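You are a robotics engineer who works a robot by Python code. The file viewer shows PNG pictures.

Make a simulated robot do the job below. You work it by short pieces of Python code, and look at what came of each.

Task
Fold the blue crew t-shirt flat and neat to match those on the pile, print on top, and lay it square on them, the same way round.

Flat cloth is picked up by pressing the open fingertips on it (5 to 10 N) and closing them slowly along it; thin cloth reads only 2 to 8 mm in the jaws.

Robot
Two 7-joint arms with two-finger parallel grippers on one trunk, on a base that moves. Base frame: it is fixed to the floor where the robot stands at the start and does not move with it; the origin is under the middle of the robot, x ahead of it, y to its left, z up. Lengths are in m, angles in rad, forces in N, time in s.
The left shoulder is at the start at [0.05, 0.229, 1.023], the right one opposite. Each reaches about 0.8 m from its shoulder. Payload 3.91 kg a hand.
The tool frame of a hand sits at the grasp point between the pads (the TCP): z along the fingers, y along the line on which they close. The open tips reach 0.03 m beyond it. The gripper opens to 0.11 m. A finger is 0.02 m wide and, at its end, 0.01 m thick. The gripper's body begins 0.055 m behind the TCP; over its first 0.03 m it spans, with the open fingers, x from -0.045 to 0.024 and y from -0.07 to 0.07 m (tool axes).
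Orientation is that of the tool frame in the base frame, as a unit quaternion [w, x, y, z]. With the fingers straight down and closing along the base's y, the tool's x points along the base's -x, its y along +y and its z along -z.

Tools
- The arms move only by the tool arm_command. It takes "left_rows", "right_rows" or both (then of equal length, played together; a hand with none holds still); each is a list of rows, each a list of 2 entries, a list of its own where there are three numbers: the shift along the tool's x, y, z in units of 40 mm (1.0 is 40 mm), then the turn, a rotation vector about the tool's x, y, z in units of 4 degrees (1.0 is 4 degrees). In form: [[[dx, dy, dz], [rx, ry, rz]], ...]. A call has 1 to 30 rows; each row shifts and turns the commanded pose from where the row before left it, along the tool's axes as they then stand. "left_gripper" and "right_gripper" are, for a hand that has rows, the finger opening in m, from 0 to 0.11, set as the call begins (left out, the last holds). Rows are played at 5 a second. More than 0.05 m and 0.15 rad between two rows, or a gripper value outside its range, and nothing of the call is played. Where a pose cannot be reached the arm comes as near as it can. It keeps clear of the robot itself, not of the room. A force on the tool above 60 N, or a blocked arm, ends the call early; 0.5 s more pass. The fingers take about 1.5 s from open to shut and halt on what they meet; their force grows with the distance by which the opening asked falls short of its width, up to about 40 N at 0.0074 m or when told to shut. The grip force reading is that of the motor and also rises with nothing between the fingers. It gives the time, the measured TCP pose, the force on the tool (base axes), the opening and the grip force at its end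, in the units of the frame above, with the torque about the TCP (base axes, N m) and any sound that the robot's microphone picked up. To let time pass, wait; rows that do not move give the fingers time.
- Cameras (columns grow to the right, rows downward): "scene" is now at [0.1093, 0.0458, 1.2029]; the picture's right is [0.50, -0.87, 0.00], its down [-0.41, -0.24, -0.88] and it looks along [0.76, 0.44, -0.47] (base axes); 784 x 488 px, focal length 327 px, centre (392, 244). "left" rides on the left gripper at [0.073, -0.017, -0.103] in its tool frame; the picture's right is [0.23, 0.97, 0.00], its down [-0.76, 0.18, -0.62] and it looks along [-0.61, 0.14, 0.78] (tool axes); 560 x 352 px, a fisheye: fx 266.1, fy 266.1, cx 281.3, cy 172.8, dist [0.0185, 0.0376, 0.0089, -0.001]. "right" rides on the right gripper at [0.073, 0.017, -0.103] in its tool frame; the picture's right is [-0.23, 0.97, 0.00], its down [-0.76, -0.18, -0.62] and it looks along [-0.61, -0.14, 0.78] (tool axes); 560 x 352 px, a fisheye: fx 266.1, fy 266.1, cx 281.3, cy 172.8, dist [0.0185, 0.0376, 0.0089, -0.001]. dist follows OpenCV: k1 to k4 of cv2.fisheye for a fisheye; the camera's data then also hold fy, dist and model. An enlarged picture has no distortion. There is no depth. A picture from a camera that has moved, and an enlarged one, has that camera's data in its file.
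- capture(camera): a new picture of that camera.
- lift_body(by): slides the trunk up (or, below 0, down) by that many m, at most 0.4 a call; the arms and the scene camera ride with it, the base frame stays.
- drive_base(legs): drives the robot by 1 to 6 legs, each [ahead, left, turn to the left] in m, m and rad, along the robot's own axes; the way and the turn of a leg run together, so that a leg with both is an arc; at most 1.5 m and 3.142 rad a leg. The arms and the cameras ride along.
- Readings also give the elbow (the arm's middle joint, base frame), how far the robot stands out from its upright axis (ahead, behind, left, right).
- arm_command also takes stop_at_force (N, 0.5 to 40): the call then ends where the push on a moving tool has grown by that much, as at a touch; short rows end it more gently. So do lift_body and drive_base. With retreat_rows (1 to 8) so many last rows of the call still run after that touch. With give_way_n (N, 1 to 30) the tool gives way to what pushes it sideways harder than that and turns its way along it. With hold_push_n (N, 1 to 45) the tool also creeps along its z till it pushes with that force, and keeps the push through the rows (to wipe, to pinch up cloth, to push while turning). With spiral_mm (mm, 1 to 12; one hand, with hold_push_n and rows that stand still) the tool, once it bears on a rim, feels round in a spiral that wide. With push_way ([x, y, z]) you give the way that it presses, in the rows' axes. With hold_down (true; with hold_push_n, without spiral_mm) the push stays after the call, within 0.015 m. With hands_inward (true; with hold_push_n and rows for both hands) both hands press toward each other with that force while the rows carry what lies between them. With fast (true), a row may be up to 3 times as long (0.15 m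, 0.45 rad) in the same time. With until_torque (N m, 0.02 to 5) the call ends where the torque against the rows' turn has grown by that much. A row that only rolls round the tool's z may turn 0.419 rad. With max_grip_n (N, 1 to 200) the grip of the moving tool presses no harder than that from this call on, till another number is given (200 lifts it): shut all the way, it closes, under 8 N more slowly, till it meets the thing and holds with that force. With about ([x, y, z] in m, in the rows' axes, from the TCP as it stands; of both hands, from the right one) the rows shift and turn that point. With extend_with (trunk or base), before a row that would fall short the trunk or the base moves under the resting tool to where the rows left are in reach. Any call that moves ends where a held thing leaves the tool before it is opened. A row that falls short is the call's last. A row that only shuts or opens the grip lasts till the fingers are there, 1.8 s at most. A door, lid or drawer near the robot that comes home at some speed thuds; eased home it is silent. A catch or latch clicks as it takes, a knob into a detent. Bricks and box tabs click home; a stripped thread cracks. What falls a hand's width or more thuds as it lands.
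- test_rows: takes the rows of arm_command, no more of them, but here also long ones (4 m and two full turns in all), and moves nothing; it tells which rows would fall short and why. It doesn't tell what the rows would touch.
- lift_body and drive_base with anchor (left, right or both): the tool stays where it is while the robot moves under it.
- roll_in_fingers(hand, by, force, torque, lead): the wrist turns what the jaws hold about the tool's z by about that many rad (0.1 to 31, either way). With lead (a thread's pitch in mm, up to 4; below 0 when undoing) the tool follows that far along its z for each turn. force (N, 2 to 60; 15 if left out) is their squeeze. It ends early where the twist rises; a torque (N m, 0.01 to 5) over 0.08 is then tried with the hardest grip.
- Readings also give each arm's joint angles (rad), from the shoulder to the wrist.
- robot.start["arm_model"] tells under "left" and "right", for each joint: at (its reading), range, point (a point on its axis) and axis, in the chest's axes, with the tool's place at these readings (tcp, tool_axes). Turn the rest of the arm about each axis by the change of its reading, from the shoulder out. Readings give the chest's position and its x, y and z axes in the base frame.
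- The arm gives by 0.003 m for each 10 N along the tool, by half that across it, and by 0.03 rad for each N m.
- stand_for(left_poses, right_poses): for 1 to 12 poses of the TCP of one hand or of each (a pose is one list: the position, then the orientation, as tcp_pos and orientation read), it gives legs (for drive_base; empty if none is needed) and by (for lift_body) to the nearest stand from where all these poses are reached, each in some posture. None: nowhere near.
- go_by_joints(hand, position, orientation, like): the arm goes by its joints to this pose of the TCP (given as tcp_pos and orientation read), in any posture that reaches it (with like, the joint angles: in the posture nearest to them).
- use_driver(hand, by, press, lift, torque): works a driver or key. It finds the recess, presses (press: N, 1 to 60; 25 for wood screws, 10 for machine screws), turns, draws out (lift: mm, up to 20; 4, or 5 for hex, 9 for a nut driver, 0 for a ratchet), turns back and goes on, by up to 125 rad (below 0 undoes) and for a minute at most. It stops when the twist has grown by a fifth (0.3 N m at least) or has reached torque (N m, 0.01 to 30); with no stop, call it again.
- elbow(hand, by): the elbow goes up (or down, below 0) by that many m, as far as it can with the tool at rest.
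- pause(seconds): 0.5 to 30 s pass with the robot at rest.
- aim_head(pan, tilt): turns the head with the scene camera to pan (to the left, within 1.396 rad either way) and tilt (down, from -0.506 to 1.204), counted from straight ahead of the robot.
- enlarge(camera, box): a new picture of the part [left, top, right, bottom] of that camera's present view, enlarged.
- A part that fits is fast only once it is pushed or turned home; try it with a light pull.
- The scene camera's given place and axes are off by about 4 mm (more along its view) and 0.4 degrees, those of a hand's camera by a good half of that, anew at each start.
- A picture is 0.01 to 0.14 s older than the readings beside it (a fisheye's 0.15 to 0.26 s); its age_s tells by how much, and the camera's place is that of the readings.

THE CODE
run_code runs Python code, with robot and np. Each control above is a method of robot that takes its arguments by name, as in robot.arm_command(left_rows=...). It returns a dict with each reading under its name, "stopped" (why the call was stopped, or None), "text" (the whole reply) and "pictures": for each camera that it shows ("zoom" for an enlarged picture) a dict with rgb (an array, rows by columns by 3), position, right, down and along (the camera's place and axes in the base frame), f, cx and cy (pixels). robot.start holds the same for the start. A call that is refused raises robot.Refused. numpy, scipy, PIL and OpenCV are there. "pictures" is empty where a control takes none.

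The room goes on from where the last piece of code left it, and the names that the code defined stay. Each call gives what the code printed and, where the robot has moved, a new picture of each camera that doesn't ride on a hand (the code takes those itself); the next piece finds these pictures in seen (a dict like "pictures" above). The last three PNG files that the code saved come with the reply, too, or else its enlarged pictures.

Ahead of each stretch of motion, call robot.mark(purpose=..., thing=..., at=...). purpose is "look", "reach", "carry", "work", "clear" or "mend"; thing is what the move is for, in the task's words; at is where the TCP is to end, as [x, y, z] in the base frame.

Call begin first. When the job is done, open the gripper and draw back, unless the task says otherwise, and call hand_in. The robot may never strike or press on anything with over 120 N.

Request:
begin()

```text
The code runs in /workdir/runs/start0.
time_s: 0.0
left_tcp_pos: [0.3782, 0.433, 1.0354]
left_orientation: [0.003, 0.003, 1.0, 0.002]
left_force: [0.0, 0.0, 0.0]
left_wrist_torque: [0.0, 0.0, 0.0]
left_opening: 0.11
left_finger_force: 0.1
left_joint angles: [-0.152, 2.044, 0.415, 1.688, 2.066, -1.731, 0.288]
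left_elbow: [0.09, 0.5009, 1.1669]
right_tcp_pos: [0.4145, -0.0121, 1.1329]
right_orientation: [0.001, -0.004, 1.0, 0.003]
right_force: [0.0, 0.0, 0.0]
right_wrist_torque: [0.0, 0.0, 0.0]
right_opening: 0.11
right_finger_force: 0.0
right_joint angles: [2.519, 0.129, -1.988, 1.246, -0.616, 1.688, -2.178]
right_elbow: [0.2369, -0.251, 1.2699]
trunk travel left (down, up): [-0.243, 0.26]
robot x, y, heading: [-0.0029, -0.0006, -0.0]
stands out: [0.46, 0.3, 0.57, 0.32]
chest position: [0.0003, -0.0, 1.0228]
chest axes: [[1.0, 0.0, 0.0], [0.0, 1.0, 0.0], [0.0, 0.0, 1.0]]
head pan, tilt: [0.522, 0.494]
at 0 s; pictures: scene
```

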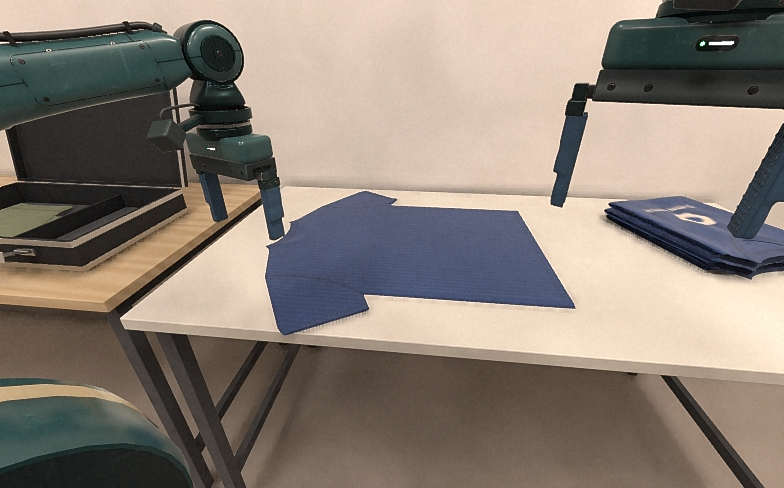

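```python
import json
print(robot.start.keys())
for k,v in robot.start.items():
    if k not in('pictures','text'): print(k, v)
p=robot.start['pictures']['scene']
print({k:v for k,v in p.items() if k!='rgb'})
from PIL import Image
r=robot.capture(camera='left'); Image.fromarray(r['pictures']['left']['rgb']).save('l.png')
r=robot.capture(camera='right'); Image.fromarray(r['pictures']['right']['rgb']).save('r.png')
r=robot.enlarge(camera='scene',box=[580,160,784,300]); Image.fromarray(r['pictures']['zoom']['rgb']).save('z.png')
print({k:v for k,v in r['pictures']['zoom'].items() if k!='rgb'})
```

```text
dict_keys(['stopped', 'text', 'time_s', 'left_tcp_pos', 'left_orientation', 'left_force', 'left_wrist_torque', 'left_opening', 'left_finger_force', 'left_joint angles', 'left_elbow', 'right_tcp_pos', 'right_orientation', 'right_force', 'right_wrist_torque', 'right_opening', 'right_finger_force', 'right_joint angles', 'right_elbow', 'trunk travel left (down, up)', 'robot x, y, heading', 'stands out', 'chest position', 'chest axes', 'head pan, tilt', 'pictures', 'arm_model'])
stopped None
time_s 0.0
left_tcp_pos [0.3782, 0.433, 1.0354]
left_orientation [0.003, 0.003, 1.0, 0.002]
left_force [0.0, 0.0, 0.0]
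left_wrist_torque [0.0, 0.0, 0.0]
left_opening 0.11
left_finger_force 0.1
left_joint angles [-0.152, 2.044, 0.415, 1.688, 2.066, -1.731, 0.288]
left_elbow [0.09, 0.5009, 1.1669]
right_tcp_pos [0.4145, -0.0121, 1.1329]
right_orientation [0.001, -0.004, 1.0, 0.003]
right_force [0.0, 0.0, 0.0]
right_wrist_torque [0.0, 0.0, 0.0]
right_opening 0.11
right_finger_force 0.0
right_joint angles [2.519, 0.129, -1.988, 1.246, -0.616, 1.688, -2.178]
right_elbow [0.2369, -0.251, 1.2699]
trunk travel left (down, up) [-0.243, 0.26]
robot x, y, heading [-0.0029, -0.0006, -0.0]
stands out [0.46, 0.3, 0.57, 0.32]
chest position [0.0003, -0.0, 1.0228]
chest axes [[1.0, 0.0, 0.0], [0.0, 1.0, 0.0], [0.0, 0.0, 1.0]]
head pan, tilt [0.522, 0.494]
arm_model {'left': {'at': [-0.15115, 2.04413, 0.41539, 1.68738, 2.06664, -1.73154, 0.2885], 'range': [[-1.15192, 2.96706], [-0.40143, 2.56563], [-2.56563, 2.56563], [0.03491, 2.51327], [-2.86234, 2.86234], [-2.00713, 2.00713], [-3.00197, 3.00197]], 'point': [[0.05, 0.1646, 0.0], [0.05, 0.229, 0.0], [0.0564, 0.3118, 0.0419], [0.0904, 0.5012, 0.1441], [0.1847, 0.491, 0.1692], [0.3773, 0.4326, 0.2025], [0.3775, 0.4328, 0.1475]], 'axis': [[0.0, -1.0, 0.0], [0.9886, 0.0, -0.1505], [-0.0686, -0.89, -0.4507], [0.2763, 0.4172, -0.8658], [-0.9441, 0.2862, -0.1634], [-0.2895, -0.9572, -0.0039], [-0.0044, -0.0028, 1.0]], 'slides': [False, False, False, False, False, False, False], 'tcp': [0.3781, 0.4332, 0.0125], 'tool_axes': [[-1.0, 0.0051, -0.0044], [0.0051, 1.0, 0.0028], [0.0044, 0.0028, -1.0]]}, 'right': {'at': [2.51816, 0.12846, -1.98723, 1.24547, -0.61697, 1.68843, -2.17835], 'range': [[-1.15192, 2.96706], [-0.40143, 2.56563], [-2.56563, 2.56563], [0.03491, 2.51327], [-2.86234, 2.86234], [-2.00713, 2.00713], [-3.00197, 3.00197]], 'point': [[0.05, -0.1646, 0.0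], [0.05, -0.229, 0.0], [0.1039, -0.2409, 0.0749], [0.2374, -0.2506, 0.2468], [0.2997, -0.1802, 0.2748], [0.4142, -0.0133, 0.3], [0.4143, -0.0129, 0.245]], 'axis': [[0.0, -1.0, 0.0], [0.8118, 0.0, -0.5839], [0.5791, -0.1281, 0.8052], [-0.7122, 0.4012, 0.576], [0.5611, 0.8184, 0.1237], [-0.8249, 0.5652, 0.0023], [0.0016, 0.0065, -1.0]], 'slides': [False, False, False, False, False, False, False], 'tcp': [0.4145, -0.012, 0.11], 'tool_axes': [[-1.0, -0.0069, -0.0017], [-0.0069, 1.0, 0.0065], [0.0016, 0.0065, -1.0]]}}
{'position': array([0.1093, 0.0458, 1.2029]), 'right': array([ 0.4978, -0.8673,  0.    ]), 'down': array([-0.4109, -0.2359, -0.8806]), 'along': array([ 0.7638,  0.4384, -0.4738]), 'f': 326.9, 'cx': 392.0, 'cy': 244.0, 'age_s': 0.027}
{'position': array([0.1093, 0.0458, 1.2029]), 'right': array([ 0.4978, -0.8673,  0.    ]), 'down': array([-0.4109, -0.2359, -0.8806]), 'along': array([ 0.7638,  0.4384, -0.4738]), 'f': 1139.3, 'cx': -582.4, 'cy': 292.8, 'age_s': 0.027}
at 0 s; pictures: l.png, r.png, z.png
```

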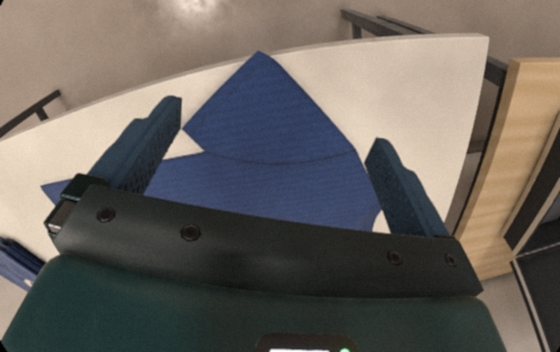

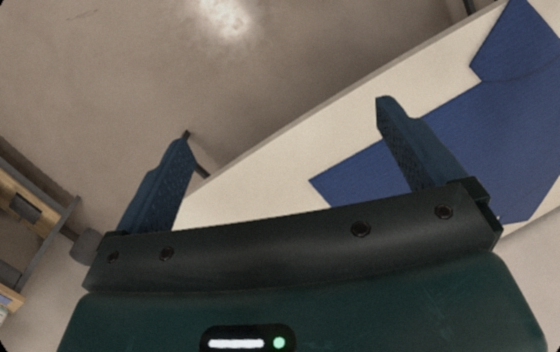

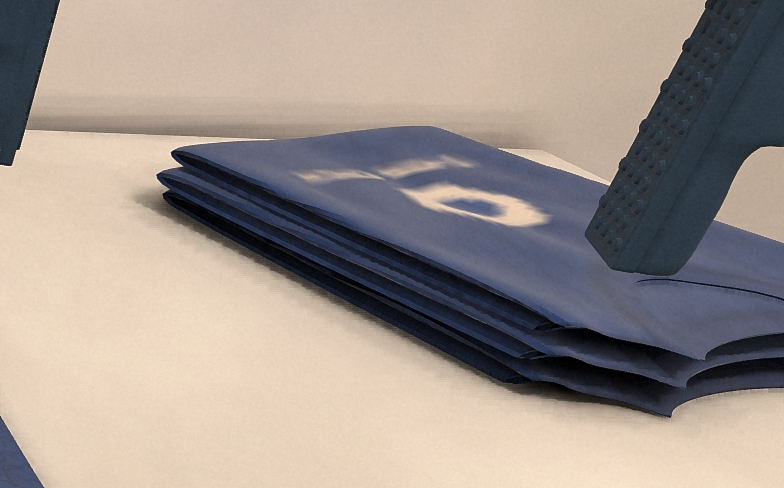

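```python
import cv2
from scipy.spatial.transform import Rotation as Rot
S0=robot.start['pictures']['scene']
L0=robot.capture(camera='left')['pictures']['left']
R0=robot.capture(camera='right')['pictures']['right']
print({k:v for k,v in L0.items() if k!='rgb'})
def ray(p,u,v):
    if 'dist' in p and p.get('dist') is not None and np.any(p['dist']):
        K=np.array([[p['f'],0,p['cx']],[0,p.get('fy',p['f']),p['cy']],[0,0,1.]])
        x,y=cv2.fisheye.undistortPoints(np.array([[[u,v]]],float),K,np.array(p['dist'],float))[0,0]
    else:
        x=(u-p['cx'])/p['f']; y=(v-p['cy'])/p['f']
    d=x*np.array(p['right'])+y*np.array(p['down'])+np.array(p['along'])
    return np.array(p['position']),d/np.linalg.norm(d)
def onz(p,u,v,z):
    o,d=ray(p,u,v); return o+d*(z-o[2])/d[2]
def proj(p,X):
    X=np.atleast_2d(np.array(X,float))-np.array(p['position'])
    c=np.stack([X@np.array(p['right']),X@np.array(p['down']),X@np.array(p['along'])],1)
    if 'dist' in p and p.get('dist') is not None and np.any(p['dist']):
        r=np.hypot(c[:,0],c[:,1]); th=np.arctan2(r,c[:,2]); k=p['dist']
        td=th*(1+k[0]*th**2+k[1]*th**4+k[2]*th**6+k[3]*th**8)
        s=td/np.maximum(r,1e-9)
        return np.stack([p['cx']+p['f']*c[:,0]*s,p['cy']+p.get('fy',p['f'])*c[:,1]*s],1)
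    return np.stack([p['cx']+p['f']*c[:,0]/c[:,2],p['cy']+p['f']*c[:,1]/c[:,2]],1)
def tri(obs):
    A=np.zeros((3,3));b=np.zeros(3)
    rs=[ray(*o) for o in obs]
    for o,d in rs:
        M=np.eye(3)-np.outer(d,d);A+=M;b+=M@o
    X=np.linalg.solve(A,b)
    return X,[np.linalg.norm((np.eye(3)-np.outer(d,d))@(X-o)) for o,d in rs]
def save(p,name,scale=1):
    im=Image.fromarray(p['rgb'] if isinstance(p,dict) else p)
    if scale!=1: im=im.resize((int(im.width*scale),int(im.height*scale)),Image.LANCZOS)
    im.save(name)
print(tri([(S0,284,334),(L0,259,51),(R0,522,-3)][:2]))
print(tri([(S0,369,309),(L0,183,129),(R0,470,66)]))
print(tri([(S0,575,308),(L0,41,186),(R0,309,180)]))
print(tri([(S0,121,318),(L0,488,36)]))
Z1=robot.enlarge(camera='scene',box=[240,170,450,350])['pictures']['zoom']; save(Z1,'z1.png')
Z2=robot.enlarge(camera='scene',box=[400,170,640,330])['pictures']['zoom']; save(Z2,'z2.png')
```

```text
{'position': array([0.3046, 0.4158, 1.1372]), 'right': array([-0.2223,  0.975 ,  0.0014]), 'down': array([0.7599, 0.1724, 0.6268]), 'along': array([ 0.6109,  0.1405, -0.7791]), 'f': 266.1, 'cx': 281.3, 'cy': 172.8, 'fy': 266.1, 'dist': array([ 0.0185,  0.0376,  0.0089, -0.001 ]), 'model': 'fisheye', 'age_s': 0.19}
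(array([0.37947907, 0.40754933, 0.80962466]), [np.float64(0.0030998164838559844), np.float64(0.00309981648385576)])
(array([0.50583916, 0.31974321, 0.81248009]), [np.float64(0.0051644679275077935), np.float64(0.004869382497744588), np.float64(0.0009178762243994186)])
(array([ 0.69934308, -0.01427062,  0.8144648 ]), [np.float64(0.007294668120925543), np.float64(0.0052942356635553986), np.float64(0.002471610338614202)])
(array([0.26441237, 0.70518762, 0.79998118]), [np.float64(0.0011225793897177384), np.float64(0.0011225793897176653)])
at 0 s; pictures: z1.png, z2.png
```

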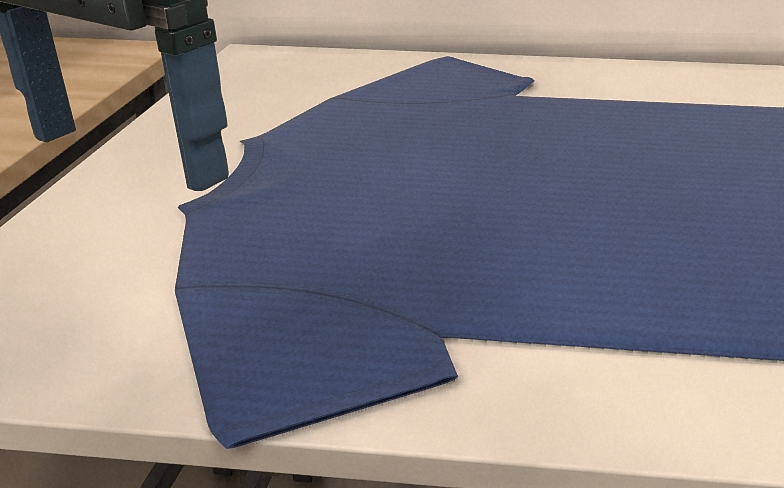

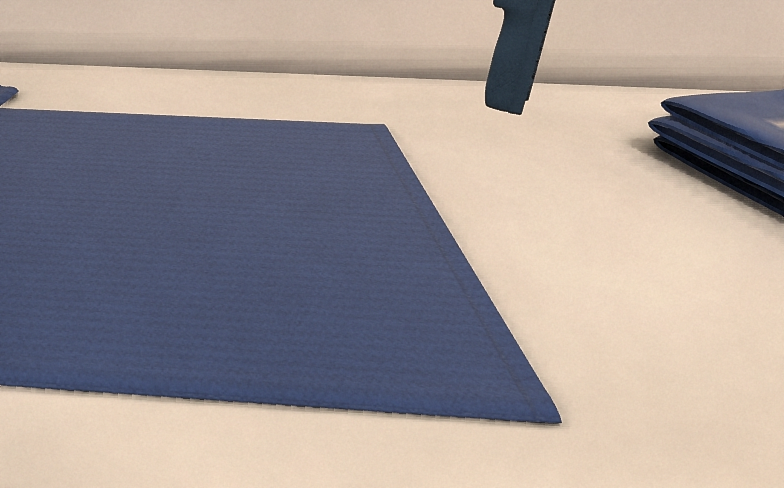

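```python
zt=0.805
pts={'near sleeve top':(284,334),'near sleeve bot':(369,309),'near armpit':(365,294),'near hem':(575,308),'far hem':(518,211),'far armpit':(392,204),'far sleeve bot':(397,200),'far sleeve top':(364,191),'far neck':(291,222),'near neck':(267,246),'near shoulder':(266,277),'far shoulder':(323,206),'tableNL':(121,318),'tableFL':(285,186),'tableN2':(784,372),'tableF2':(600,198)}
for k,v in pts.items(): print(k,onz(S0,*v,zt).round(3))
robot.mark(purpose='look',thing='pile of shirts',at=robot.start['right_tcp_pos'])
r=robot.aim_head(pan=-0.25,tilt=0.5)
print(r['text'])
```

```text
near sleeve top [0.379 0.412 0.805]
near sleeve bot [0.506 0.323 0.805]
near armpit [0.541 0.356 0.805]
near hem [ 0.702 -0.012  0.805]
far hem [1.14  0.178 0.805]
far armpit [0.994 0.554 0.805]
far sleeve bot [1.035 0.558 0.805]
far sleeve top [1.056 0.708 0.805]
far neck [0.721 0.739 0.805]
near neck [0.583 0.684 0.805]
near shoulder [0.484 0.575 0.805]
far shoulder [0.866 0.741 0.805]
tableNL [0.262 0.698 0.805]
tableFL [0.954 1.003 0.805]
tableN2 [ 0.693 -0.292  0.805]
tableF2 [ 1.404 -0.045  0.805]
time_s: 1.5
left_tcp_pos: [0.3782, 0.433, 1.0354]
left_orientation: [0.002, 0.003, 1.0, 0.002]
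left_force: [0.1, 0.1, 0.0]
left_wrist_torque: [-0.01, 0.03, 0.0]
left_opening: 0.11
left_finger_force: 0.0
left_joint angles: [-0.152, 2.044, 0.415, 1.688, 2.066, -1.731, 0.288]
left_elbow: [0.09, 0.5009, 1.1669]
right_tcp_pos: [0.4145, -0.0121, 1.1329]
right_orientation: [0.001, -0.004, 1.0, 0.003]
right_force: [0.0, -0.2, 0.0]
right_wrist_torque: [0.02, -0.01, 0.01]
right_opening: 0.11
right_finger_force: 0.0
right_joint angles: [2.519, 0.129, -1.988, 1.246, -0.618, 1.688, -2.178]
right_elbow: [0.2369, -0.251, 1.2699]
trunk travel left (down, up): [-0.243, 0.26]
robot x, y, heading: [-0.0029, -0.0006, -0.0]
stands out: [0.46, 0.3, 0.57, 0.32]
chest position: [0.0003, -0.0, 1.0228]
chest axes: [[1.0, 0.0, 0.0], [0.0, 1.0, 0.0], [0.0, 0.0, 1.0]]
head pan, tilt: [-0.251, 0.497]
at 2 s; pictures: scene
```

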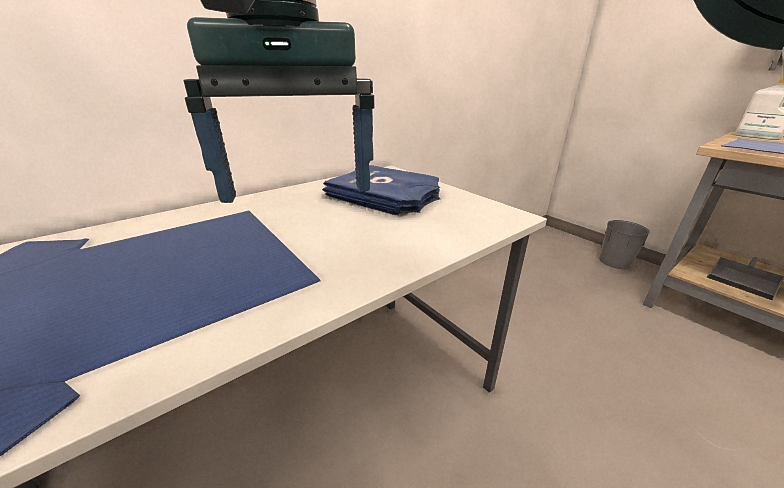

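```python
S1=seen['scene']
Z3=robot.enlarge(camera='scene',box=[310,145,450,232])['pictures']['zoom']; save(Z3,'z3.png')
for k,v in {'tableNR':(546,217),'tableFR':(388,166),'tableN':(0,479),'hem near':(320,281),'hem far':(249,211)}.items(): print(k,onz(S1,*v,zt).round(3))
```

```text
tableNR [ 0.877 -0.695  0.805]
tableFR [ 1.55  -0.371  0.805]
tableN [0.411 0.346 0.805]
hem near [ 0.707 -0.017  0.805]
hem far [1.148 0.175 0.805]
at 2 s; pictures: z3.png
```

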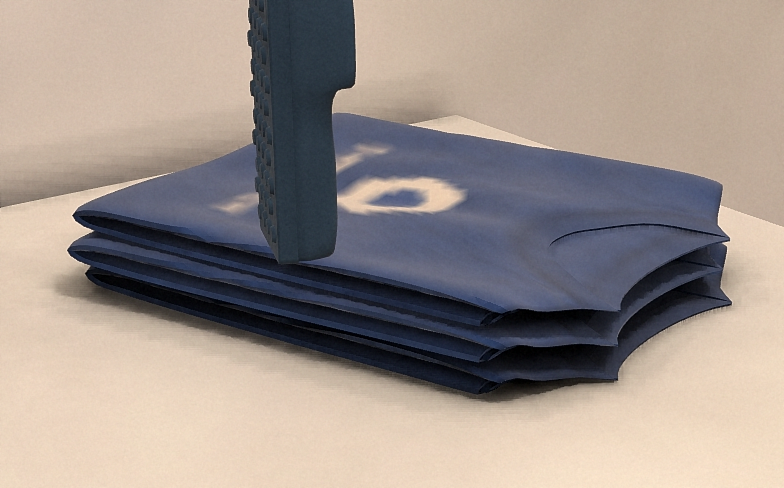

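```python
TH=0.416
U=np.array([np.cos(TH),np.sin(TH),0]);W=np.array([-np.sin(TH),np.cos(TH),0]);Zv=np.array([0,0,1.])
def T(X): X=np.array(X); return np.array([X@U,X@W,X[2]])
def B(u,w,z): return u*U+w*W+z*Zv
for k,v in pts.items(): print(k,T(onz(S0,*v,zt)).round(3))
for k,v in {'tableNR':(546,217),'tableFR':(388,166),'tableN':(0,479),'hem near':(320,281),'hem far':(249,211)}.items(): print(k,T(onz(S1,*v,zt)).round(3))
print('pile')
for k,v,z in [('b fold left',(86,277),0.812),('b sh left',(487,393),0.808),('b neck l',(617,380),0.815),('b neck r',(731,304),0.815),('t fold left',(74,215),0.86),('t sh left',(485,322),0.855),('t neck l',(618,311),0.862),('t neck r',(729,239),0.862),('t sh r',(722,184),0.862),('t fold r',(337,113),0.865)]:
    print(k,T(onz(Z3,*v,z)).round(3))
print(robot.stand_for.__doc__)
```

```text
near sleeve top [0.514 0.224 0.805]
near sleeve bot [0.594 0.091 0.805]
near armpit [0.638 0.107 0.805]
near hem [ 0.637 -0.294  0.805]
far hem [ 1.115 -0.298  0.805]
far armpit [1.133 0.105 0.805]
far sleeve bot [1.172 0.092 0.805]
far sleeve top [1.252 0.221 0.805]
far neck [0.958 0.385 0.805]
near neck [0.81  0.39  0.805]
near shoulder [0.676 0.331 0.805]
far shoulder [1.092 0.328 0.805]
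tableNL [0.522 0.533 0.805]
tableFL [1.278 0.532 0.805]
tableN2 [ 0.516 -0.547  0.805]
tableF2 [ 1.266 -0.609  0.805]
tableNR [ 0.521 -0.99   0.805]
tableFR [ 1.268 -0.966  0.805]
tableN [0.516 0.15  0.805]
hem near [ 0.639 -0.301  0.805]
hem far [ 1.12  -0.304  0.805]
pile
b fold left [ 1.09  -0.555  0.812]
b sh left [ 0.804 -0.643  0.808]
b neck l [ 0.762 -0.699  0.815]
b neck r [ 0.804 -0.829  0.815]
t fold left [ 1.069 -0.541  0.86 ]
t sh left [ 0.792 -0.632  0.855]
t neck l [ 0.748 -0.684  0.862]
t neck r [ 0.793 -0.811  0.862]
t sh r [ 0.869 -0.883  0.862]
t fold r [ 1.145 -0.784  0.865]
None
at 2 s; pictures: none, as the robot has not moved
```

```python
robot.mark(purpose='look',thing='room between robot and table',at=robot.start['right_tcp_pos'])
r=robot.aim_head(pan=0.2,tilt=1.2)
p=r['pictures']['scene'] if r['pictures'] else None
print({k:v for k,v in p.items() if k!='rgb'} if p else None)
```

```text
None
at 3 s; pictures: scene
```

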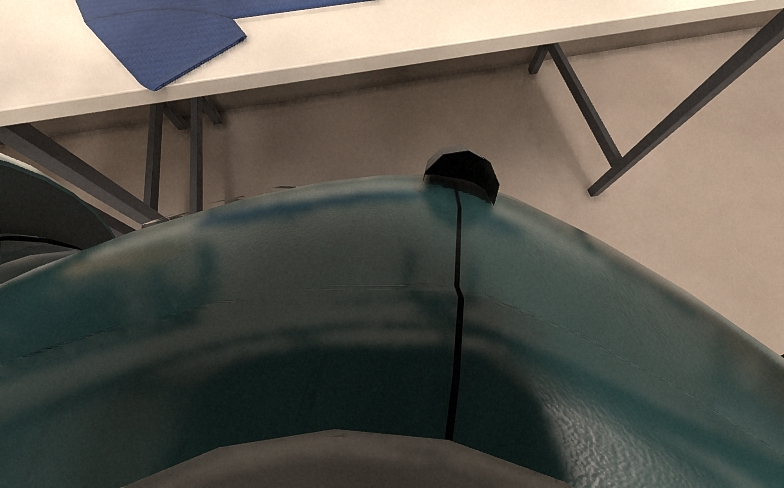

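```python
S2=seen['scene']; print({k:v for k,v in S2.items() if k!='rgb'})
for z in (1.1,1.05,1.0,0.9,0.3,0.0): print(z,onz(S2,460,152,z).round(3),onz(S2,400,176,z).round(3))
print('legs',T(onz(S2,593,195,0)).round(3),T(onz(S2,533,73,0)).round(3),T(onz(S2,215,122,0)).round(3))
AM=robot.start['arm_model']
def fk(side,q):
    m=AM[side]; R=np.eye(3); t=np.zeros(3); pts=[];axs=[]
    for i in range(7):
        a=np.array(m['axis'][i]);a=a/np.linalg.norm(a);p=np.array(m['point'][i])
        pts.append(R@p+t);axs.append(R@a)
        Ri=Rot.from_rotvec(a*(q[i]-m['at'][i])).as_matrix()
        t=R@(p-Ri@p)+t; R=R@Ri
    return R@np.array(m['tcp'])+t, R@np.array(m['tool_axes']).T, np.array(pts), np.array(axs)
for s in('left','right'):
    P,R_,pp,aa=fk(s,AM[s]['at']); print(P,np.linalg.norm(pp[3]-pp[1]),np.linalg.norm(pp[5]-pp[3]),np.linalg.norm(P-pp[5]))
    P,R_,pp,aa=fk(s,[0,0,0,0.035,0,0,0]); print(P.round(3),R_.round(2),pp.round(3))
def Rtool(yaw=0,tilt=0,side=0):
    # table-frame: fingers down, closing along w; tilt>0: fingers point away from robot (+u); yaw about vertical
    R0_=np.array([[-1,0,0],[0,1,0],[0,0,-1.]]).T
    return (Rot.from_euler('z',TH+np.radians(yaw))*Rot.from_euler('y',-np.radians(tilt))*Rot.from_euler('x',np.radians(side))).as_matrix()@R0_
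def quat(R): x,y,z,w=Rot.from_matrix(R).as_quat(); return [w,x,y,z]
def Rq(q): return Rot.from_quat([q[1],q[2],q[3],q[0]]).as_matrix()
def pose(u,w,z,R): return list(map(float,B(u,w,z)))+list(map(float,quat(R)))
for uu in (0.9,1.0,1.1,1.2):
    r=robot.stand_for(left_poses=[pose(uu,0.2,0.835,Rtool())],right_poses=[pose(uu,-0.27,0.835,Rtool())])
    print(uu,r['text'])
```

```text
{'position': array([0.0847, 0.0111, 1.1482]), 'right': array([ 0.1983, -0.9801,  0.    ]), 'down': array([-0.9132, -0.1847, -0.3633]), 'along': array([ 0.3561,  0.072 , -0.9317]), 'f': 326.9, 'cx': 392.0, 'cy': 244.0, 'age_s': 0.048}
1.1 [0.123 0.006 1.1  ] [0.116 0.016 1.1  ]
1.05 [0.162 0.002 1.05 ] [0.148 0.021 1.05 ]
1.0 [ 0.202 -0.003  1.   ] [0.18  0.026 1.   ]
0.9 [ 0.281 -0.013  0.9  ] [0.244 0.036 0.9  ]
0.3 [ 0.754 -0.071  0.3  ] [0.631 0.097 0.3  ]
0.0 [ 0.991 -0.099  0.   ] [0.824 0.127 0.   ]
legs [ 0.552 -0.951  0.   ] [ 1.225 -0.959  0.   ] [1.251 0.518 0.   ]
[0.3781 0.4332 0.0125] 0.31062808952185894 0.30071270342305134 0.1900026315607234
[ 0.067  0.229 -0.8  ] [[-1.   -0.    0.04]
 [-0.    1.    0.  ]
 [-0.04  0.   -1.  ]] [[ 0.05   0.165  0.   ]
 [ 0.05   0.229  0.   ]
 [ 0.05   0.229 -0.093]
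 [ 0.07   0.229 -0.31 ]
 [ 0.053  0.229 -0.407]
 [ 0.06   0.229 -0.611]
 [ 0.062  0.229 -0.666]]
[ 0.4145 -0.012   0.11  ] 0.3106373448251192 0.30066554508290433 0.1900046841527861
[ 0.067 -0.229 -0.8  ] [[-1.   -0.    0.03]
 [-0.    1.   -0.  ]
 [-0.04 -0.   -1.  ]] [[ 0.05  -0.165  0.   ]
 [ 0.05  -0.229  0.   ]
 [ 0.05  -0.229 -0.093]
 [ 0.07  -0.229 -0.31 ]
 [ 0.053 -0.229 -0.407]
 [ 0.06  -0.229 -0.611]
 [ 0.062 -0.229 -0.665]]
0.9 legs: [[0.375, 0.075, 0.0], [0.0, 0.0, 0.262]]
by: 0.0
1.0 legs: None
by: None
1.1 legs: None
by: None
1.2 legs: None
by: None
at 3 s; pictures: scene
```

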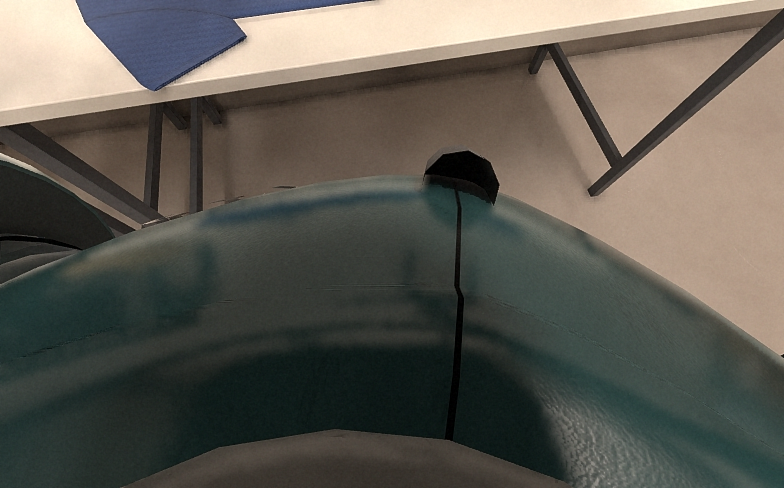

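```python
def stand(l=None,r_=None):
    kw={}
    if l: kw['left_poses']=l
    if r_: kw['right_poses']=r_
    r=robot.stand_for(**kw)
    if r['legs'] is None: return None
    x,y,h=cur_base
    for a,b,c in r['legs']:
        x+=a*np.cos(h)-b*np.sin(h); y+=a*np.sin(h)+b*np.cos(h); h+=c
    return T([x,y,0])[:2].round(3), round(np.degrees(h-TH),1), r['by']
cur_base=(-0.0029,-0.0006,0)
for uu in (0.8,0.85,0.9,0.92,0.94,0.96,0.98):
    print(uu,stand([pose(uu,0.2,0.835,Rtool())],[pose(uu,-0.27,0.835,Rtool())]))
for uu in (0.9,0.95,1.0,1.05,1.1,1.15,1.2):
    print('single',uu,stand([pose(uu,0.2,0.835,Rtool())]))
print('free',stand([pose(-0.3,-1.6,0.835,Rtool())]), stand([pose(-1.3,0,0.835,Rtool())]))
```

```text
0.8 (array([ 0.302, -0.052]), np.float64(-8.8), 0.0)
0.85 (array([0.362, 0.085]), np.float64(-8.8), 0.0)
0.9 (array([ 0.37 , -0.082]), np.float64(-8.8), 0.0)
0.92 (array([ 0.37 , -0.082]), np.float64(-8.8), 0.0)
0.94 (array([ 0.37 , -0.082]), np.float64(-8.8), 0.0)
0.96 (array([ 0.37 , -0.082]), np.float64(-8.8), 0.0)
0.98 None
single 0.9 (array([ 0.302, -0.052]), np.float64(-23.8), 0.0)
single 0.95 (array([0.332, 0.017]), np.float64(-23.8), 0.0)
single 1.0 (array([0.294, 0.116]), np.float64(-53.9), 0.0)
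single 1.05 (array([0.324, 0.184]), np.float64(-83.8), 0.0)
single 1.1 (array([0.362, 0.085]), np.float64(-83.8), -0.1)
single 1.15 (array([0.362, 0.085]), np.float64(-83.8), -0.1)
single 1.2 None
free (array([-0.488, -1.097]), np.float64(-83.8), 0.0) (array([-0.97 , -0.146]), np.float64(-23.8), 0.0)
at 3 s; pictures: scene
```

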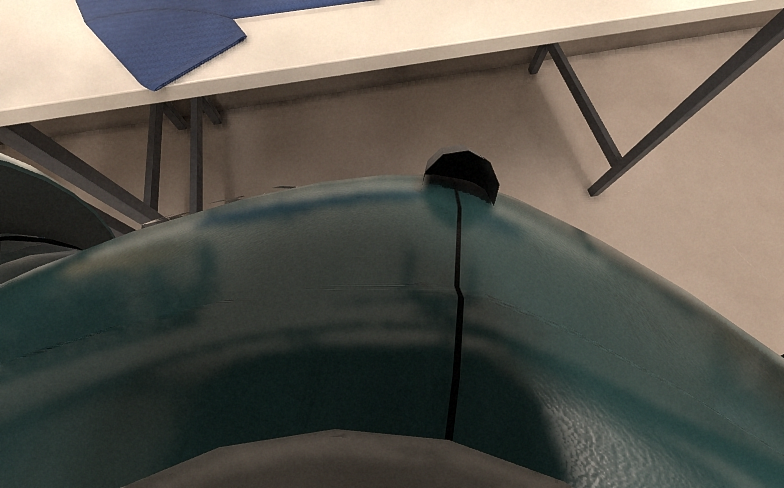

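```python
st=dict(robot.start)
def upd(r):
    global st,cur_base
    for k,v in r.items():
        if k not in('pictures',): st[k]=v
    cur_base=tuple(st['robot x, y, heading'])
    return r
def drive_to(u,w,yaw,**kw):
    x,y,h=st['robot x, y, heading']; P=B(u,w,0); dh=TH+np.radians(yaw)-h
    d=np.array([[np.cos(h),np.sin(h)],[-np.sin(h),np.cos(h)]])@(P[:2]-[x,y])
    if abs(dh)>1e-4:
        V=np.array([[np.sin(dh),-(1-np.cos(dh))],[1-np.cos(dh),np.sin(dh)]])/dh
        d=np.linalg.solve(V,d)
    return upd(robot.drive_base(legs=[[float(d[0]),float(d[1]),float(dh)]],**kw))
def show():
    x,y,h=st['robot x, y, heading']
    print('base',T([x,y,0])[:2].round(3),round(np.degrees(h-TH),1),'chest z',st['chest position'][2],'stopped',st['stopped'],'t',st['time_s'])
    for s in('left','right'):
        R=Rq(st[s+'_orientation'])
        print(s,'tcp',T(st[s+'_tcp_pos']).round(4),'z',T(R[:,2]).round(2),'y',T(R[:,1]).round(2),'F',T(st[s+'_force']).round(1),'open',st[s+'_opening'],'gf',st[s+'_finger_force'],'\n    q',st[s+'_joint angles'],'elbow',T(st[s+'_elbow']).round(2))
print('case',T(onz(S0,88,268,0.82)).round(2),T(onz(S0,186,212,0.82)).round(2))
robot.mark(purpose='reach',thing='blue t-shirt',at=list(map(float,B(0.63,0.40,1.035))))
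drive_to(0.25,-0.03,0)
upd(robot.aim_head(pan=0.0,tilt=0.65))
show()
```

```text
case [0.65 0.72 0.82] [0.96 0.71 0.82]
base [ 0.251 -0.029] 0.1 chest z 1.0229 stopped None t 6.5
left tcp [0.6309 0.4021 1.0355] z [ 0.  0. -1.] y [0.01 1.   0.  ] F [-0.  -0.1 -0.1] open 0.11 gf 0.1 
    q [-0.152, 2.044, 0.415, 1.688, 2.066, -1.731, 0.288] elbow [0.34 0.47 1.17]
right tcp [ 0.6663 -0.0431  1.1328] z [ 0.    0.01 -1.  ] y [-0.01  1.    0.01] F [0.2 0.4 0.2] open 0.11 gf 0.1 
    q [2.519, 0.129, -1.988, 1.246, -0.616, 1.688, -2.178] elbow [ 0.49 -0.28  1.27]
at 6 s; pictures: scene
```

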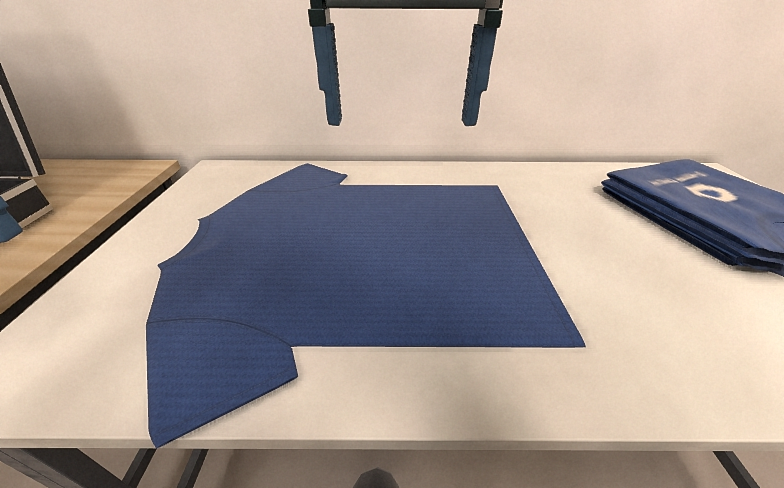

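```python
S3=seen['scene']
def zoom(box,name=None,cam='scene'):
    p=robot.enlarge(camera=cam,box=list(box))['pictures']['zoom']
    if name: save(p,name)
    return p
Z4=zoom([590,145,784,290],'z4.png')
Z5=zoom([130,300,370,460],'z5.png')
Z6=zoom([140,150,380,300],'z6.png')
obs={'near sleeve top':(157,447),'near sleeve bot':(298,376),'near armpit':(293,346),'near hem':(586,347),'far hem':(498,185),'far armpit':(341,184),'far sleeve bot':(348,175),'far sleeve top':(307,163),'far neck':(198,219),'near neck':(158,265),'near shoulder':(146,324),'tableFL':(201,160)}
for k,v in obs.items():
    X,e=tri([(S0,*pts[k]),(S3,*v)]); print(k,T(onz(S3,*v,zt)).round(3),'tri',T(X).round(3),round(e[0],4))
for v in [(20,439),(400,440),(770,442)]: print(T(onz(S3,*v,zt)).round(3))
```

```text
near sleeve top [0.516 0.22  0.805] tri [0.519 0.226 0.799] 0.0013
near sleeve bot [0.598 0.088 0.805] tri [0.604 0.092 0.796] 0.001
near armpit [0.643 0.105 0.805] tri [0.648 0.109 0.797] 0.0004
near hem [ 0.641 -0.297  0.805] tri [ 0.643 -0.299  0.801] 0.0011
far hem [ 1.123 -0.301  0.805] tri [ 1.145 -0.308  0.794] 0.0012
far armpit [1.129 0.1   0.805] tri [1.14  0.103 0.801] 0.0024
far sleeve bot [1.182 0.087 0.805] tri [1.238 0.096 0.78 ] 0.0013
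far sleeve top [1.262 0.214 0.805] tri [1.34  0.237 0.773] 0.002
far neck [0.965 0.388 0.805] tri [0.967 0.389 0.802] 0.0014
near neck [0.813 0.388 0.805] tri [0.821 0.396 0.798] 0.0004
near shoulder [0.681 0.331 0.805] tri [0.687 0.337 0.797] 0.0003
tableFL [1.284 0.53  0.805] tri [1.317 0.551 0.791] 0.0003
[0.524 0.374 0.805]
[ 0.523 -0.039  0.805]
[ 0.521 -0.439  0.805]
at 6 s; pictures: z4.png, z5.png, z6.png
```

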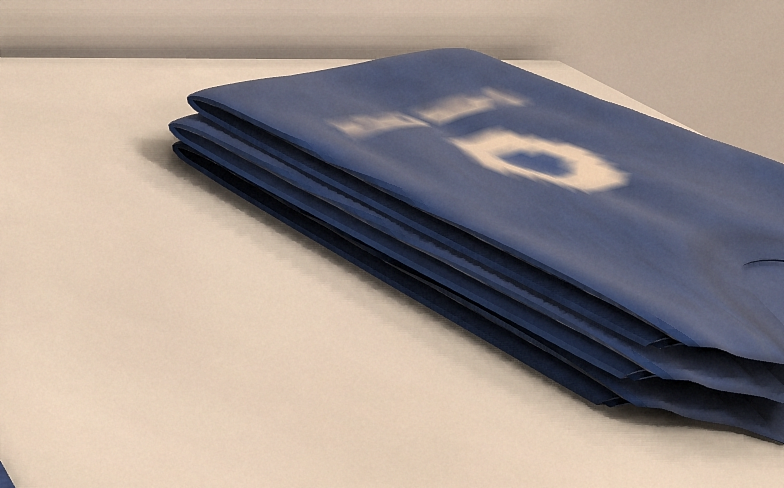

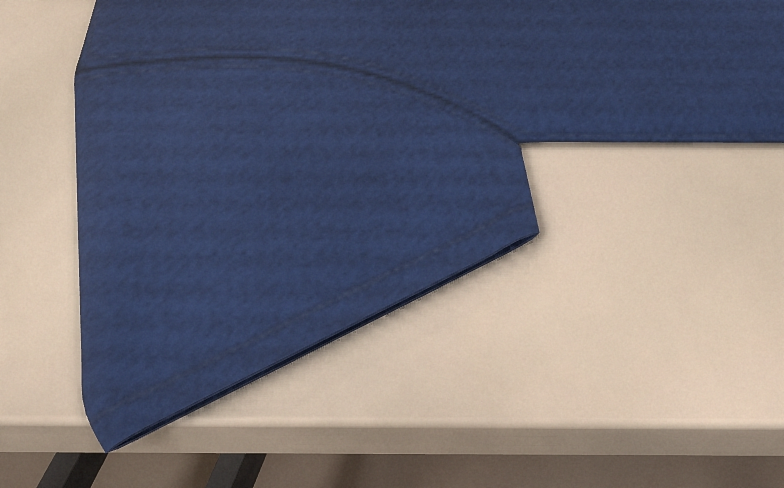

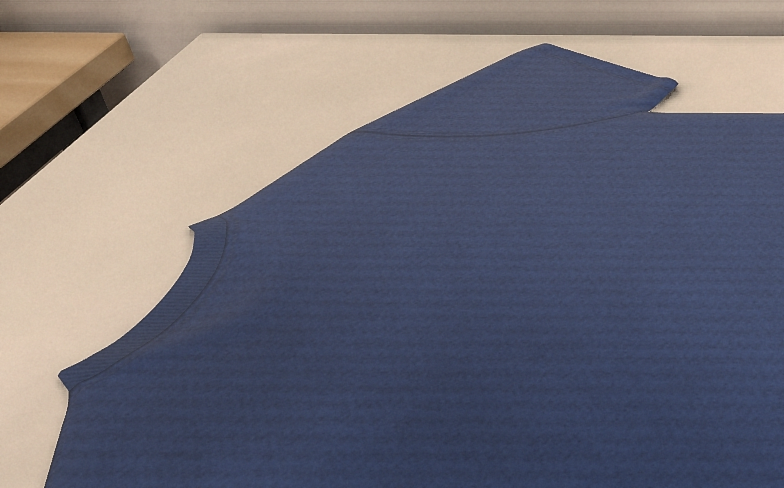

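```python
Z0=dict(S0); Z0.update(f=1139.3,cx=-582.4,cy=292.8)
for k,o in {'t fold left':[(Z0,171,153),(Z3,74,215),(Z4,187,98)],
 'm fold left':[(Z0,156,178),(Z3,67,250),(Z4,168,127)],
 'b fold left':[(Z0,163,195),(Z3,86,275),(Z4,172,146)],
 't sh left':[(Z0,536,329),(Z3,485,323),(Z4,648,345)],
 'b sh left':[(Z0,510,382),(Z3,482,393),(Z4,600,404)],
 't fold right':[(Z0,432,127),(Z3,340,113),(Z4,462,49)],
 't neck l':[(Z0,705,359),(Z3,618,311)],
 'b neck l':[(Z0,671,415),(Z3,617,380)]}.items():
    X,e=tri(o); print(k,T(X).round(3),np.round(e,4))
for z in (0.845,0.855):
  print(z)
  for k,v in [('t fold left',(74,215)),('t sh left',(485,322)),('t neck l',(618,311)),('t neck r',(729,239)),('t sh r',(722,184)),('t fold r',(337,113))]:
    print(k,T(onz(Z3,*v,z)).round(3))
zt=0.80
for k,v in obs.items(): print(k,T(onz(S3,*v,zt+0.002)).round(3))
```

```text
t fold left [ 1.117 -0.562  0.84 ] [0.0028 0.004  0.0018]
m fold left [ 1.107 -0.55   0.821] [0.0032 0.0047 0.0017]
b fold left [ 1.118 -0.567  0.8  ] [0.0023 0.0033 0.0014]
t sh left [ 0.831 -0.66   0.832] [0.0027 0.0039 0.002 ]
b sh left [ 0.828 -0.657  0.793] [0.0013 0.0029 0.0019]
t fold right [ 1.201 -0.824  0.843] [0.0016 0.0037 0.0025]
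t neck l [ 0.823 -0.755  0.822] [0.0009 0.0009]
b neck l [ 0.831 -0.765  0.774] [0.0008 0.0008]
0.845
t fold left [ 1.111 -0.562  0.845]
t sh left [ 0.812 -0.648  0.845]
t neck l [ 0.78  -0.715  0.845]
t neck r [ 0.827 -0.848  0.845]
t sh r [ 0.908 -0.924  0.845]
t fold r [ 1.206 -0.827  0.845]
0.855
t fold left [ 1.083 -0.548  0.855]
t sh left [ 0.792 -0.632  0.855]
t neck l [ 0.761 -0.697  0.855]
t neck r [ 0.807 -0.826  0.855]
t sh r [ 0.885 -0.9    0.855]
t fold r [ 1.175 -0.805  0.855]
near sleeve top [0.517 0.222 0.802]
near sleeve bot [0.6   0.089 0.802]
near armpit [0.645 0.107 0.802]
near hem [ 0.643 -0.299  0.802]
far hem [ 1.129 -0.303  0.802]
far armpit [1.135 0.101 0.802]
far sleeve bot [1.189 0.088 0.802]
far sleeve top [1.269 0.216 0.802]
far neck [0.969 0.391 0.802]
near neck [0.816 0.391 0.802]
near shoulder [0.683 0.333 0.802]
tableFL [1.291 0.534 0.802]
at 6 s; pictures: none, as the robot has not moved
```

```python
robot.mark(purpose='look',thing='pile of shirts',at=list(map(float,B(0.666,-0.043,1.29))))
upd(robot.lift_body(by=0.16))
upd(robot.aim_head(pan=-0.45,tilt=0.72))
show()
S4=robot.capture(camera='scene')['pictures']['scene']
c=proj(S4,B(0.98,-0.74,0.83))[0]; print(c)
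Z7=zoom([c[0]-110,c[1]-65,c[0]+110,c[1]+72],'z7.png')
```

```text
base [ 0.251 -0.029] 0.1 chest z 1.183 stopped None t 10.2
left tcp [0.6307 0.4021 1.1953] z [ 0.  0. -1.] y [0.01 1.   0.  ] F [ 0.1 -0.  -0.2] open 0.11 gf 0.0 
    q [-0.15, 2.044, 0.415, 1.688, 2.066, -1.731, 0.288] elbow [0.34 0.47 1.33]
right tcp [ 0.6663 -0.0433  1.2929] z [ 0.    0.01 -1.  ] y [-0.01  1.    0.01] F [ 0.   0.3 -0.2] open 0.11 gf 0.0 
    q [2.517, 0.129, -1.986, 1.246, -0.618, 1.688, -2.178] elbow [ 0.49 -0.28  1.43]
[503.61902082 184.44424433]
at 10 s; pictures: scene, z7.png
```

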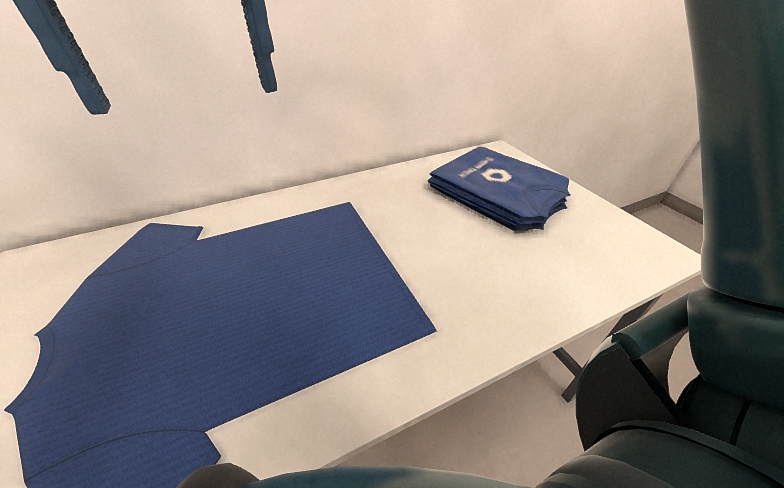

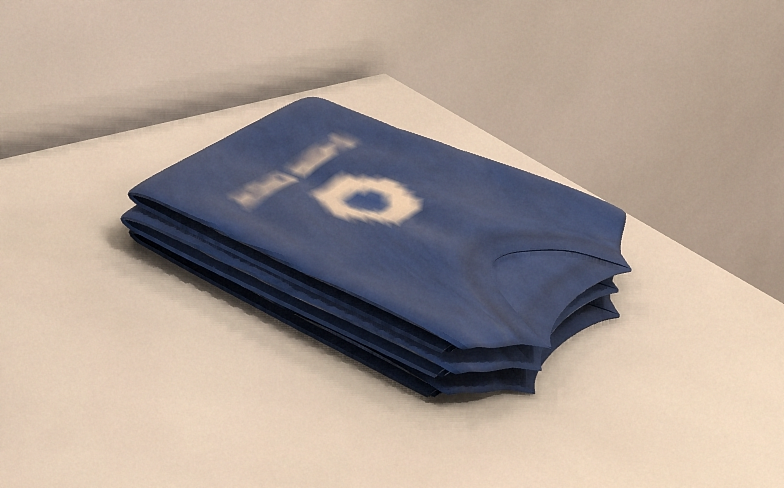

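```python
pile={}
for k,o in {'t fold left':[(Z0,171,153),(Z3,74,215),(Z4,187,98),(Z7,128,194)],
 'm fold left':[(Z0,156,178),(Z3,67,250),(Z4,168,127),(Z7,121,217)],
 'b fold left':[(Z0,163,195),(Z3,86,275),(Z4,172,146),(Z7,129,233)],
 't sh left':[(Z0,536,329),(Z3,485,323),(Z4,648,345),(Z7,447,351)],
 'b sh left':[(Z0,510,382),(Z3,482,393),(Z4,600,404),(Z7,430,396)],
 't fold right':[(Z0,432,127),(Z3,340,113),(Z4,462,49),(Z7,311,97)],
 't neck l':[(Z0,705,359),(Z3,618,311),(Z7,551,347)],
 'b neck l':[(Z0,671,415),(Z3,617,380),(Z7,535,394)],
 't neck r':[(Z3,729,239),(Z7,632,271)],
 'b neck r':[(Z3,731,304),(Z7,619,317)],
 't sh r':[(Z3,722,184),(Z7,626,213)],
 'table FR':[(Z3,457,115),(Z4,558,61),(Z7,386,74)],
 'hem near':[(S0,575,308),(S1,320,281),(S3,586,347),(S4,437,331)],
 'hem far':[(S0,518,211),(S1,249,211),(S3,498,185),(S4,350,202)],
 'neck n':[(S0,267,246),(S3,158,265),(S4,4,410)],
 'neck f':[(S0,291,222),(S3,198,219),(S4,34,334)],
 }.items():
    X,e=tri(o); pile[k]=T(X); print(k,T(X).round(3),np.round(e,4))
d=lambda a,b:np.linalg.norm((pile[a]-pile[b])[:2]).round(3)
print(d('t fold left','t fold right'),d('t sh left','t sh r'),d('t neck l','t neck r'),d('b neck l','b neck r'),d('neck n','neck f'),d('hem near','hem far'))
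def topview(p,z,u0,u1,w0,w1,res=0.001,name=None,grid=0.05):
    us=np.arange(u1,u0,-res); ws=np.arange(w1,w0,-res)
    UU,WW=np.meshgrid(us,ws,indexing='ij')
    X=UU[...,None]*U+WW[...,None]*W+z*Zv
    px=proj(p,X.reshape(-1,3)).reshape(len(us),len(ws),2).astype(np.float32)
    im=cv2.remap(p['rgb'],px[...,0],px[...,1],cv2.INTER_CUBIC)
    im=np.ascontiguousarray((255*(im/255.)**0.7).astype(np.uint8))
    if grid:
        ov=im.copy()
        for g in np.arange(np.ceil(u0/grid)*grid,u1,grid):
            y=int(round((u1-g)/res)); cv2.line(ov,(0,y),(im.shape[1],y),(255,255,0),1)
        for g in np.arange(np.ceil(w0/grid)*grid,w1,grid):
            x=int(round((w1-g)/res)); cv2.line(ov,(x,0),(x,im.shape[0]),(255,255,0),1)
        im=cv2.addWeighted(ov,0.3,im,0.7,0)
        for g in np.arange(np.ceil(u0/grid)*grid,u1,grid):
            cv2.putText(im,'%.2f'%g,(2,int(round((u1-g)/res))-2),0,0.38,(255,0,0),1)
        for g in np.arange(np.ceil(w0/grid)*grid,w1,grid):
            cv2.putText(im,'%.2f'%g,(int(round((w1-g)/res))+1,11),0,0.35,(255,0,0),1)
    if name: save(im,name)
    return im
topview(Z7,0.853,0.70,1.25,-0.98,-0.48,0.0007,'top.png');
```

```text
t fold left [ 1.116 -0.562  0.84 ] [0.0031 0.0038 0.0019 0.0009]
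m fold left [ 1.116 -0.556  0.818] [0.0037 0.0042 0.0026 0.0019]
b fold left [ 1.116 -0.566  0.801] [0.0026 0.0031 0.0014 0.001 ]
t sh left [ 0.828 -0.658  0.834] [0.0033 0.0035 0.0022 0.0022]
b sh left [ 0.827 -0.656  0.794] [0.0014 0.0029 0.0019 0.0006]
t fold right [ 1.197 -0.82   0.844] [0.0011 0.0043 0.0021 0.0014]
t neck l [ 0.797 -0.73   0.835] [0.0017 0.0012 0.0006]
b neck l [ 0.792 -0.726  0.796] [0.0019 0.0017 0.0004]
t neck r [ 0.842 -0.863  0.838] [0.0008 0.0008]
b neck r [ 0.836 -0.863  0.797] [0.0011 0.0011]
t sh r [ 0.895 -0.909  0.85 ] [0.001 0.001]
table FR [ 1.298 -1.01   0.791] [0.0029 0.003  0.001 ]
hem near [ 0.648 -0.303  0.797] [0.003  0.0021 0.0013 0.0015]
hem far [ 1.144 -0.308  0.795] [0.0022 0.0016 0.0003 0.0007]
neck n [0.824 0.398 0.796] [0.0004 0.0009 0.0006]
neck f [0.979 0.396 0.796] [0.0023 0.0018 0.0015]
0.271 0.26 0.141 0.143 0.154 0.496
at 10 s; pictures: top.png
```

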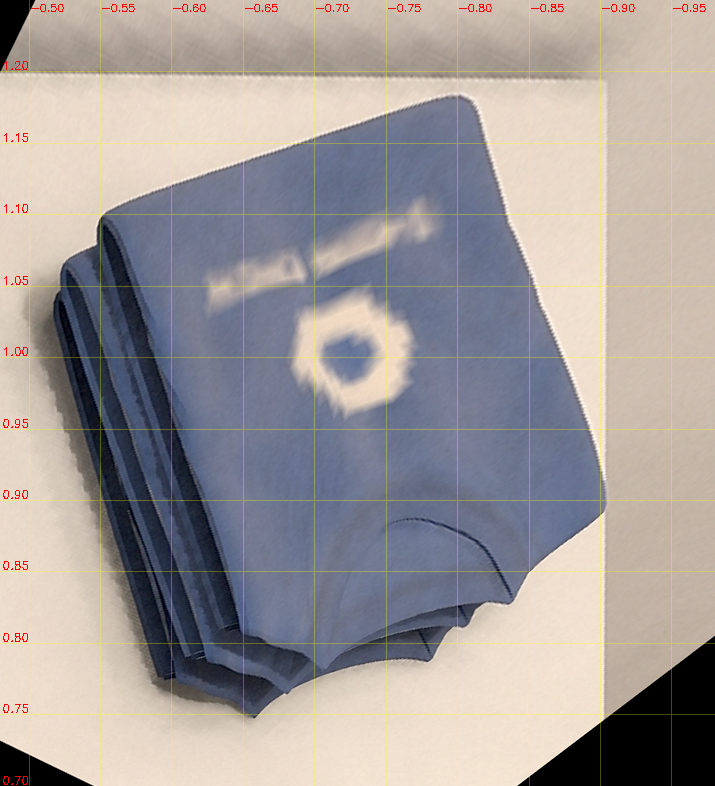

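```python
from scipy.spatial.transform import Slerp
zt=0.795
def Rt(yaw=0,tilt=0,side=0):
    # spin about the tool first (yaw), then lean: tilt>0 fingers point to +u, side>0 fingers point to +w
    R0_=np.array([[-1,0,0],[0,1,0],[0,0,-1.]]).T
    return (Rot.from_euler('z',TH)*Rot.from_euler('x',np.radians(side))*Rot.from_euler('y',-np.radians(tilt))*Rot.from_euler('z',np.radians(yaw))).as_matrix()@R0_
def tip(u,w,z,R): return (B(u,w,z)-0.03*R[:,2],R)   # pose from fingertip point
def cur(s): return (np.array(st[s+'_tcp_pos'],float),Rq(st[s+'_orientation']))
def rows_from(start,poses):
    p,R=start; out=[]
    for P,Q in poses:
        out.append([list(map(float,R.T@(P-p)/0.04)),list(map(float,np.degrees(Rot.from_matrix(R.T@Q).as_rotvec())/4))]); p,R=P,Q
    return out
def interp(a,b,n,ease=False):
    sl=Slerp([0,1],Rot.from_matrix([a[1],b[1]])); ts=np.arange(1,n+1)/n
    if ease: ts=0.5*ts+0.5*(0.5-0.5*np.cos(np.pi*ts))
    return [(a[0]+(b[0]-a[0])*t,sl(t).as_matrix()) for t in ts]
def need(a,b,v=0.04,wv=0.12):
    return max(1,int(np.ceil(max(np.linalg.norm(a[0]-b[0])/v,Rot.from_matrix(a[1].T@b[1]).magnitude()/wv))))
def path(way,v=0.04,wv=0.12,starts=None):
    # way: {'left':[poses],'right':[poses]} equal counts -> dense poses
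    prev={s:(starts[s] if starts else cur(s)) for s in way}; out={s:[] for s in way}
    for i in range(len(next(iter(way.values())))):
        n=max(need(prev[s],way[s][i],v,wv) for s in way)
        for s in way: out[s]+=interp(prev[s],way[s][i],n); prev[s]=way[s][i]
    return out
def test(way):
    r=robot.test_rows(**{s+'_rows':rows_from(cur(s),way[s]) for s in way}); print(r['text']); return r
def play(dense,grip=None,hold=0,**kw):
    rows={s:rows_from(cur(s),dense[s])+[[[0,0,0],[0,0,0]]]*hold for s in dense}
    n=len(next(iter(rows.values())))
    for i in range(0,n,30):
        a={s+'_rows':rows[s][i:i+30] for s in rows}
        if grip and i==0: a.update({s+'_gripper':g for s,g in grip.items()})
        r=upd(robot.arm_command(**a,**kw))
        if r['stopped']: print('STOPPED',r['stopped']); break
    return r
def go(way,v=0.04,wv=0.12,**kw): return play(path(way,v,wv),**kw)
def still(sides,n,grip=None,**kw): return play({s:[] for s in sides},grip=grip,hold=n,**kw)
def fold_plan(yl,yr):
    L=[tip(0.572,0.22,0.83,Rt(yl)),tip(0.572,0.22,0.797,Rt(yl)),tip(0.5,0.22,0.83,Rt(yl,-10)),tip(0.40,0.22,0.85,Rt(yl,-25)),tip(0.45,0.22,0.92,Rt(yl,-30)),tip(0.55,0.22,0.95,Rt(yl,-35)),tip(0.66,0.22,0.9,Rt(yl,-40)),tip(0.71,0.22,0.825,Rt(yl,-45))]
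    R=[tip(0.682,-0.283,0.83,Rt(yr)),tip(0.682,-0.283,0.797,Rt(yr)),tip(0.61,-0.283,0.82,Rt(yr,-10)),tip(0.51,-0.283,0.82,Rt(yr,-25)),tip(0.52,-0.283,0.835,Rt(yr,-30)),tip(0.55,-0.283,0.845,Rt(yr,-35)),tip(0.58,-0.283,0.84,Rt(yr,-40)),tip(0.595,-0.283,0.825,Rt(yr,-45))]
    return {'left':L,'right':R}
test(fold_plan(-90,-90)); test(fold_plan(90,90));
```

```text
left hand would fall short: row 7, 8 (row 7: joint 1, 2 at its end (1 is at the shoulder); short by 0.051 m and 0.035 rad; another posture of the arm reaches the last pose; with extend_with the robot looks for a place from which the rows are in reach)
left hand would fall short: row 7, 8 (row 7: joint 1, 2 at its end (1 is at the shoulder); short by 0.051 m and 0.035 rad; another posture of the arm reaches the last pose; with extend_with the robot looks for a place from which the rows are in reach)
right hand would fall short: row 1, 2, 3, 4, 5, 6, 7, 8 (row 1: joint 7 at its end (1 is at the shoulder); short by 0.176 m and 0.559 rad; another posture of the arm reaches the last pose; with extend_with the robot looks for a place from which the rows are in reach)
at 10 s; pictures: scene
```

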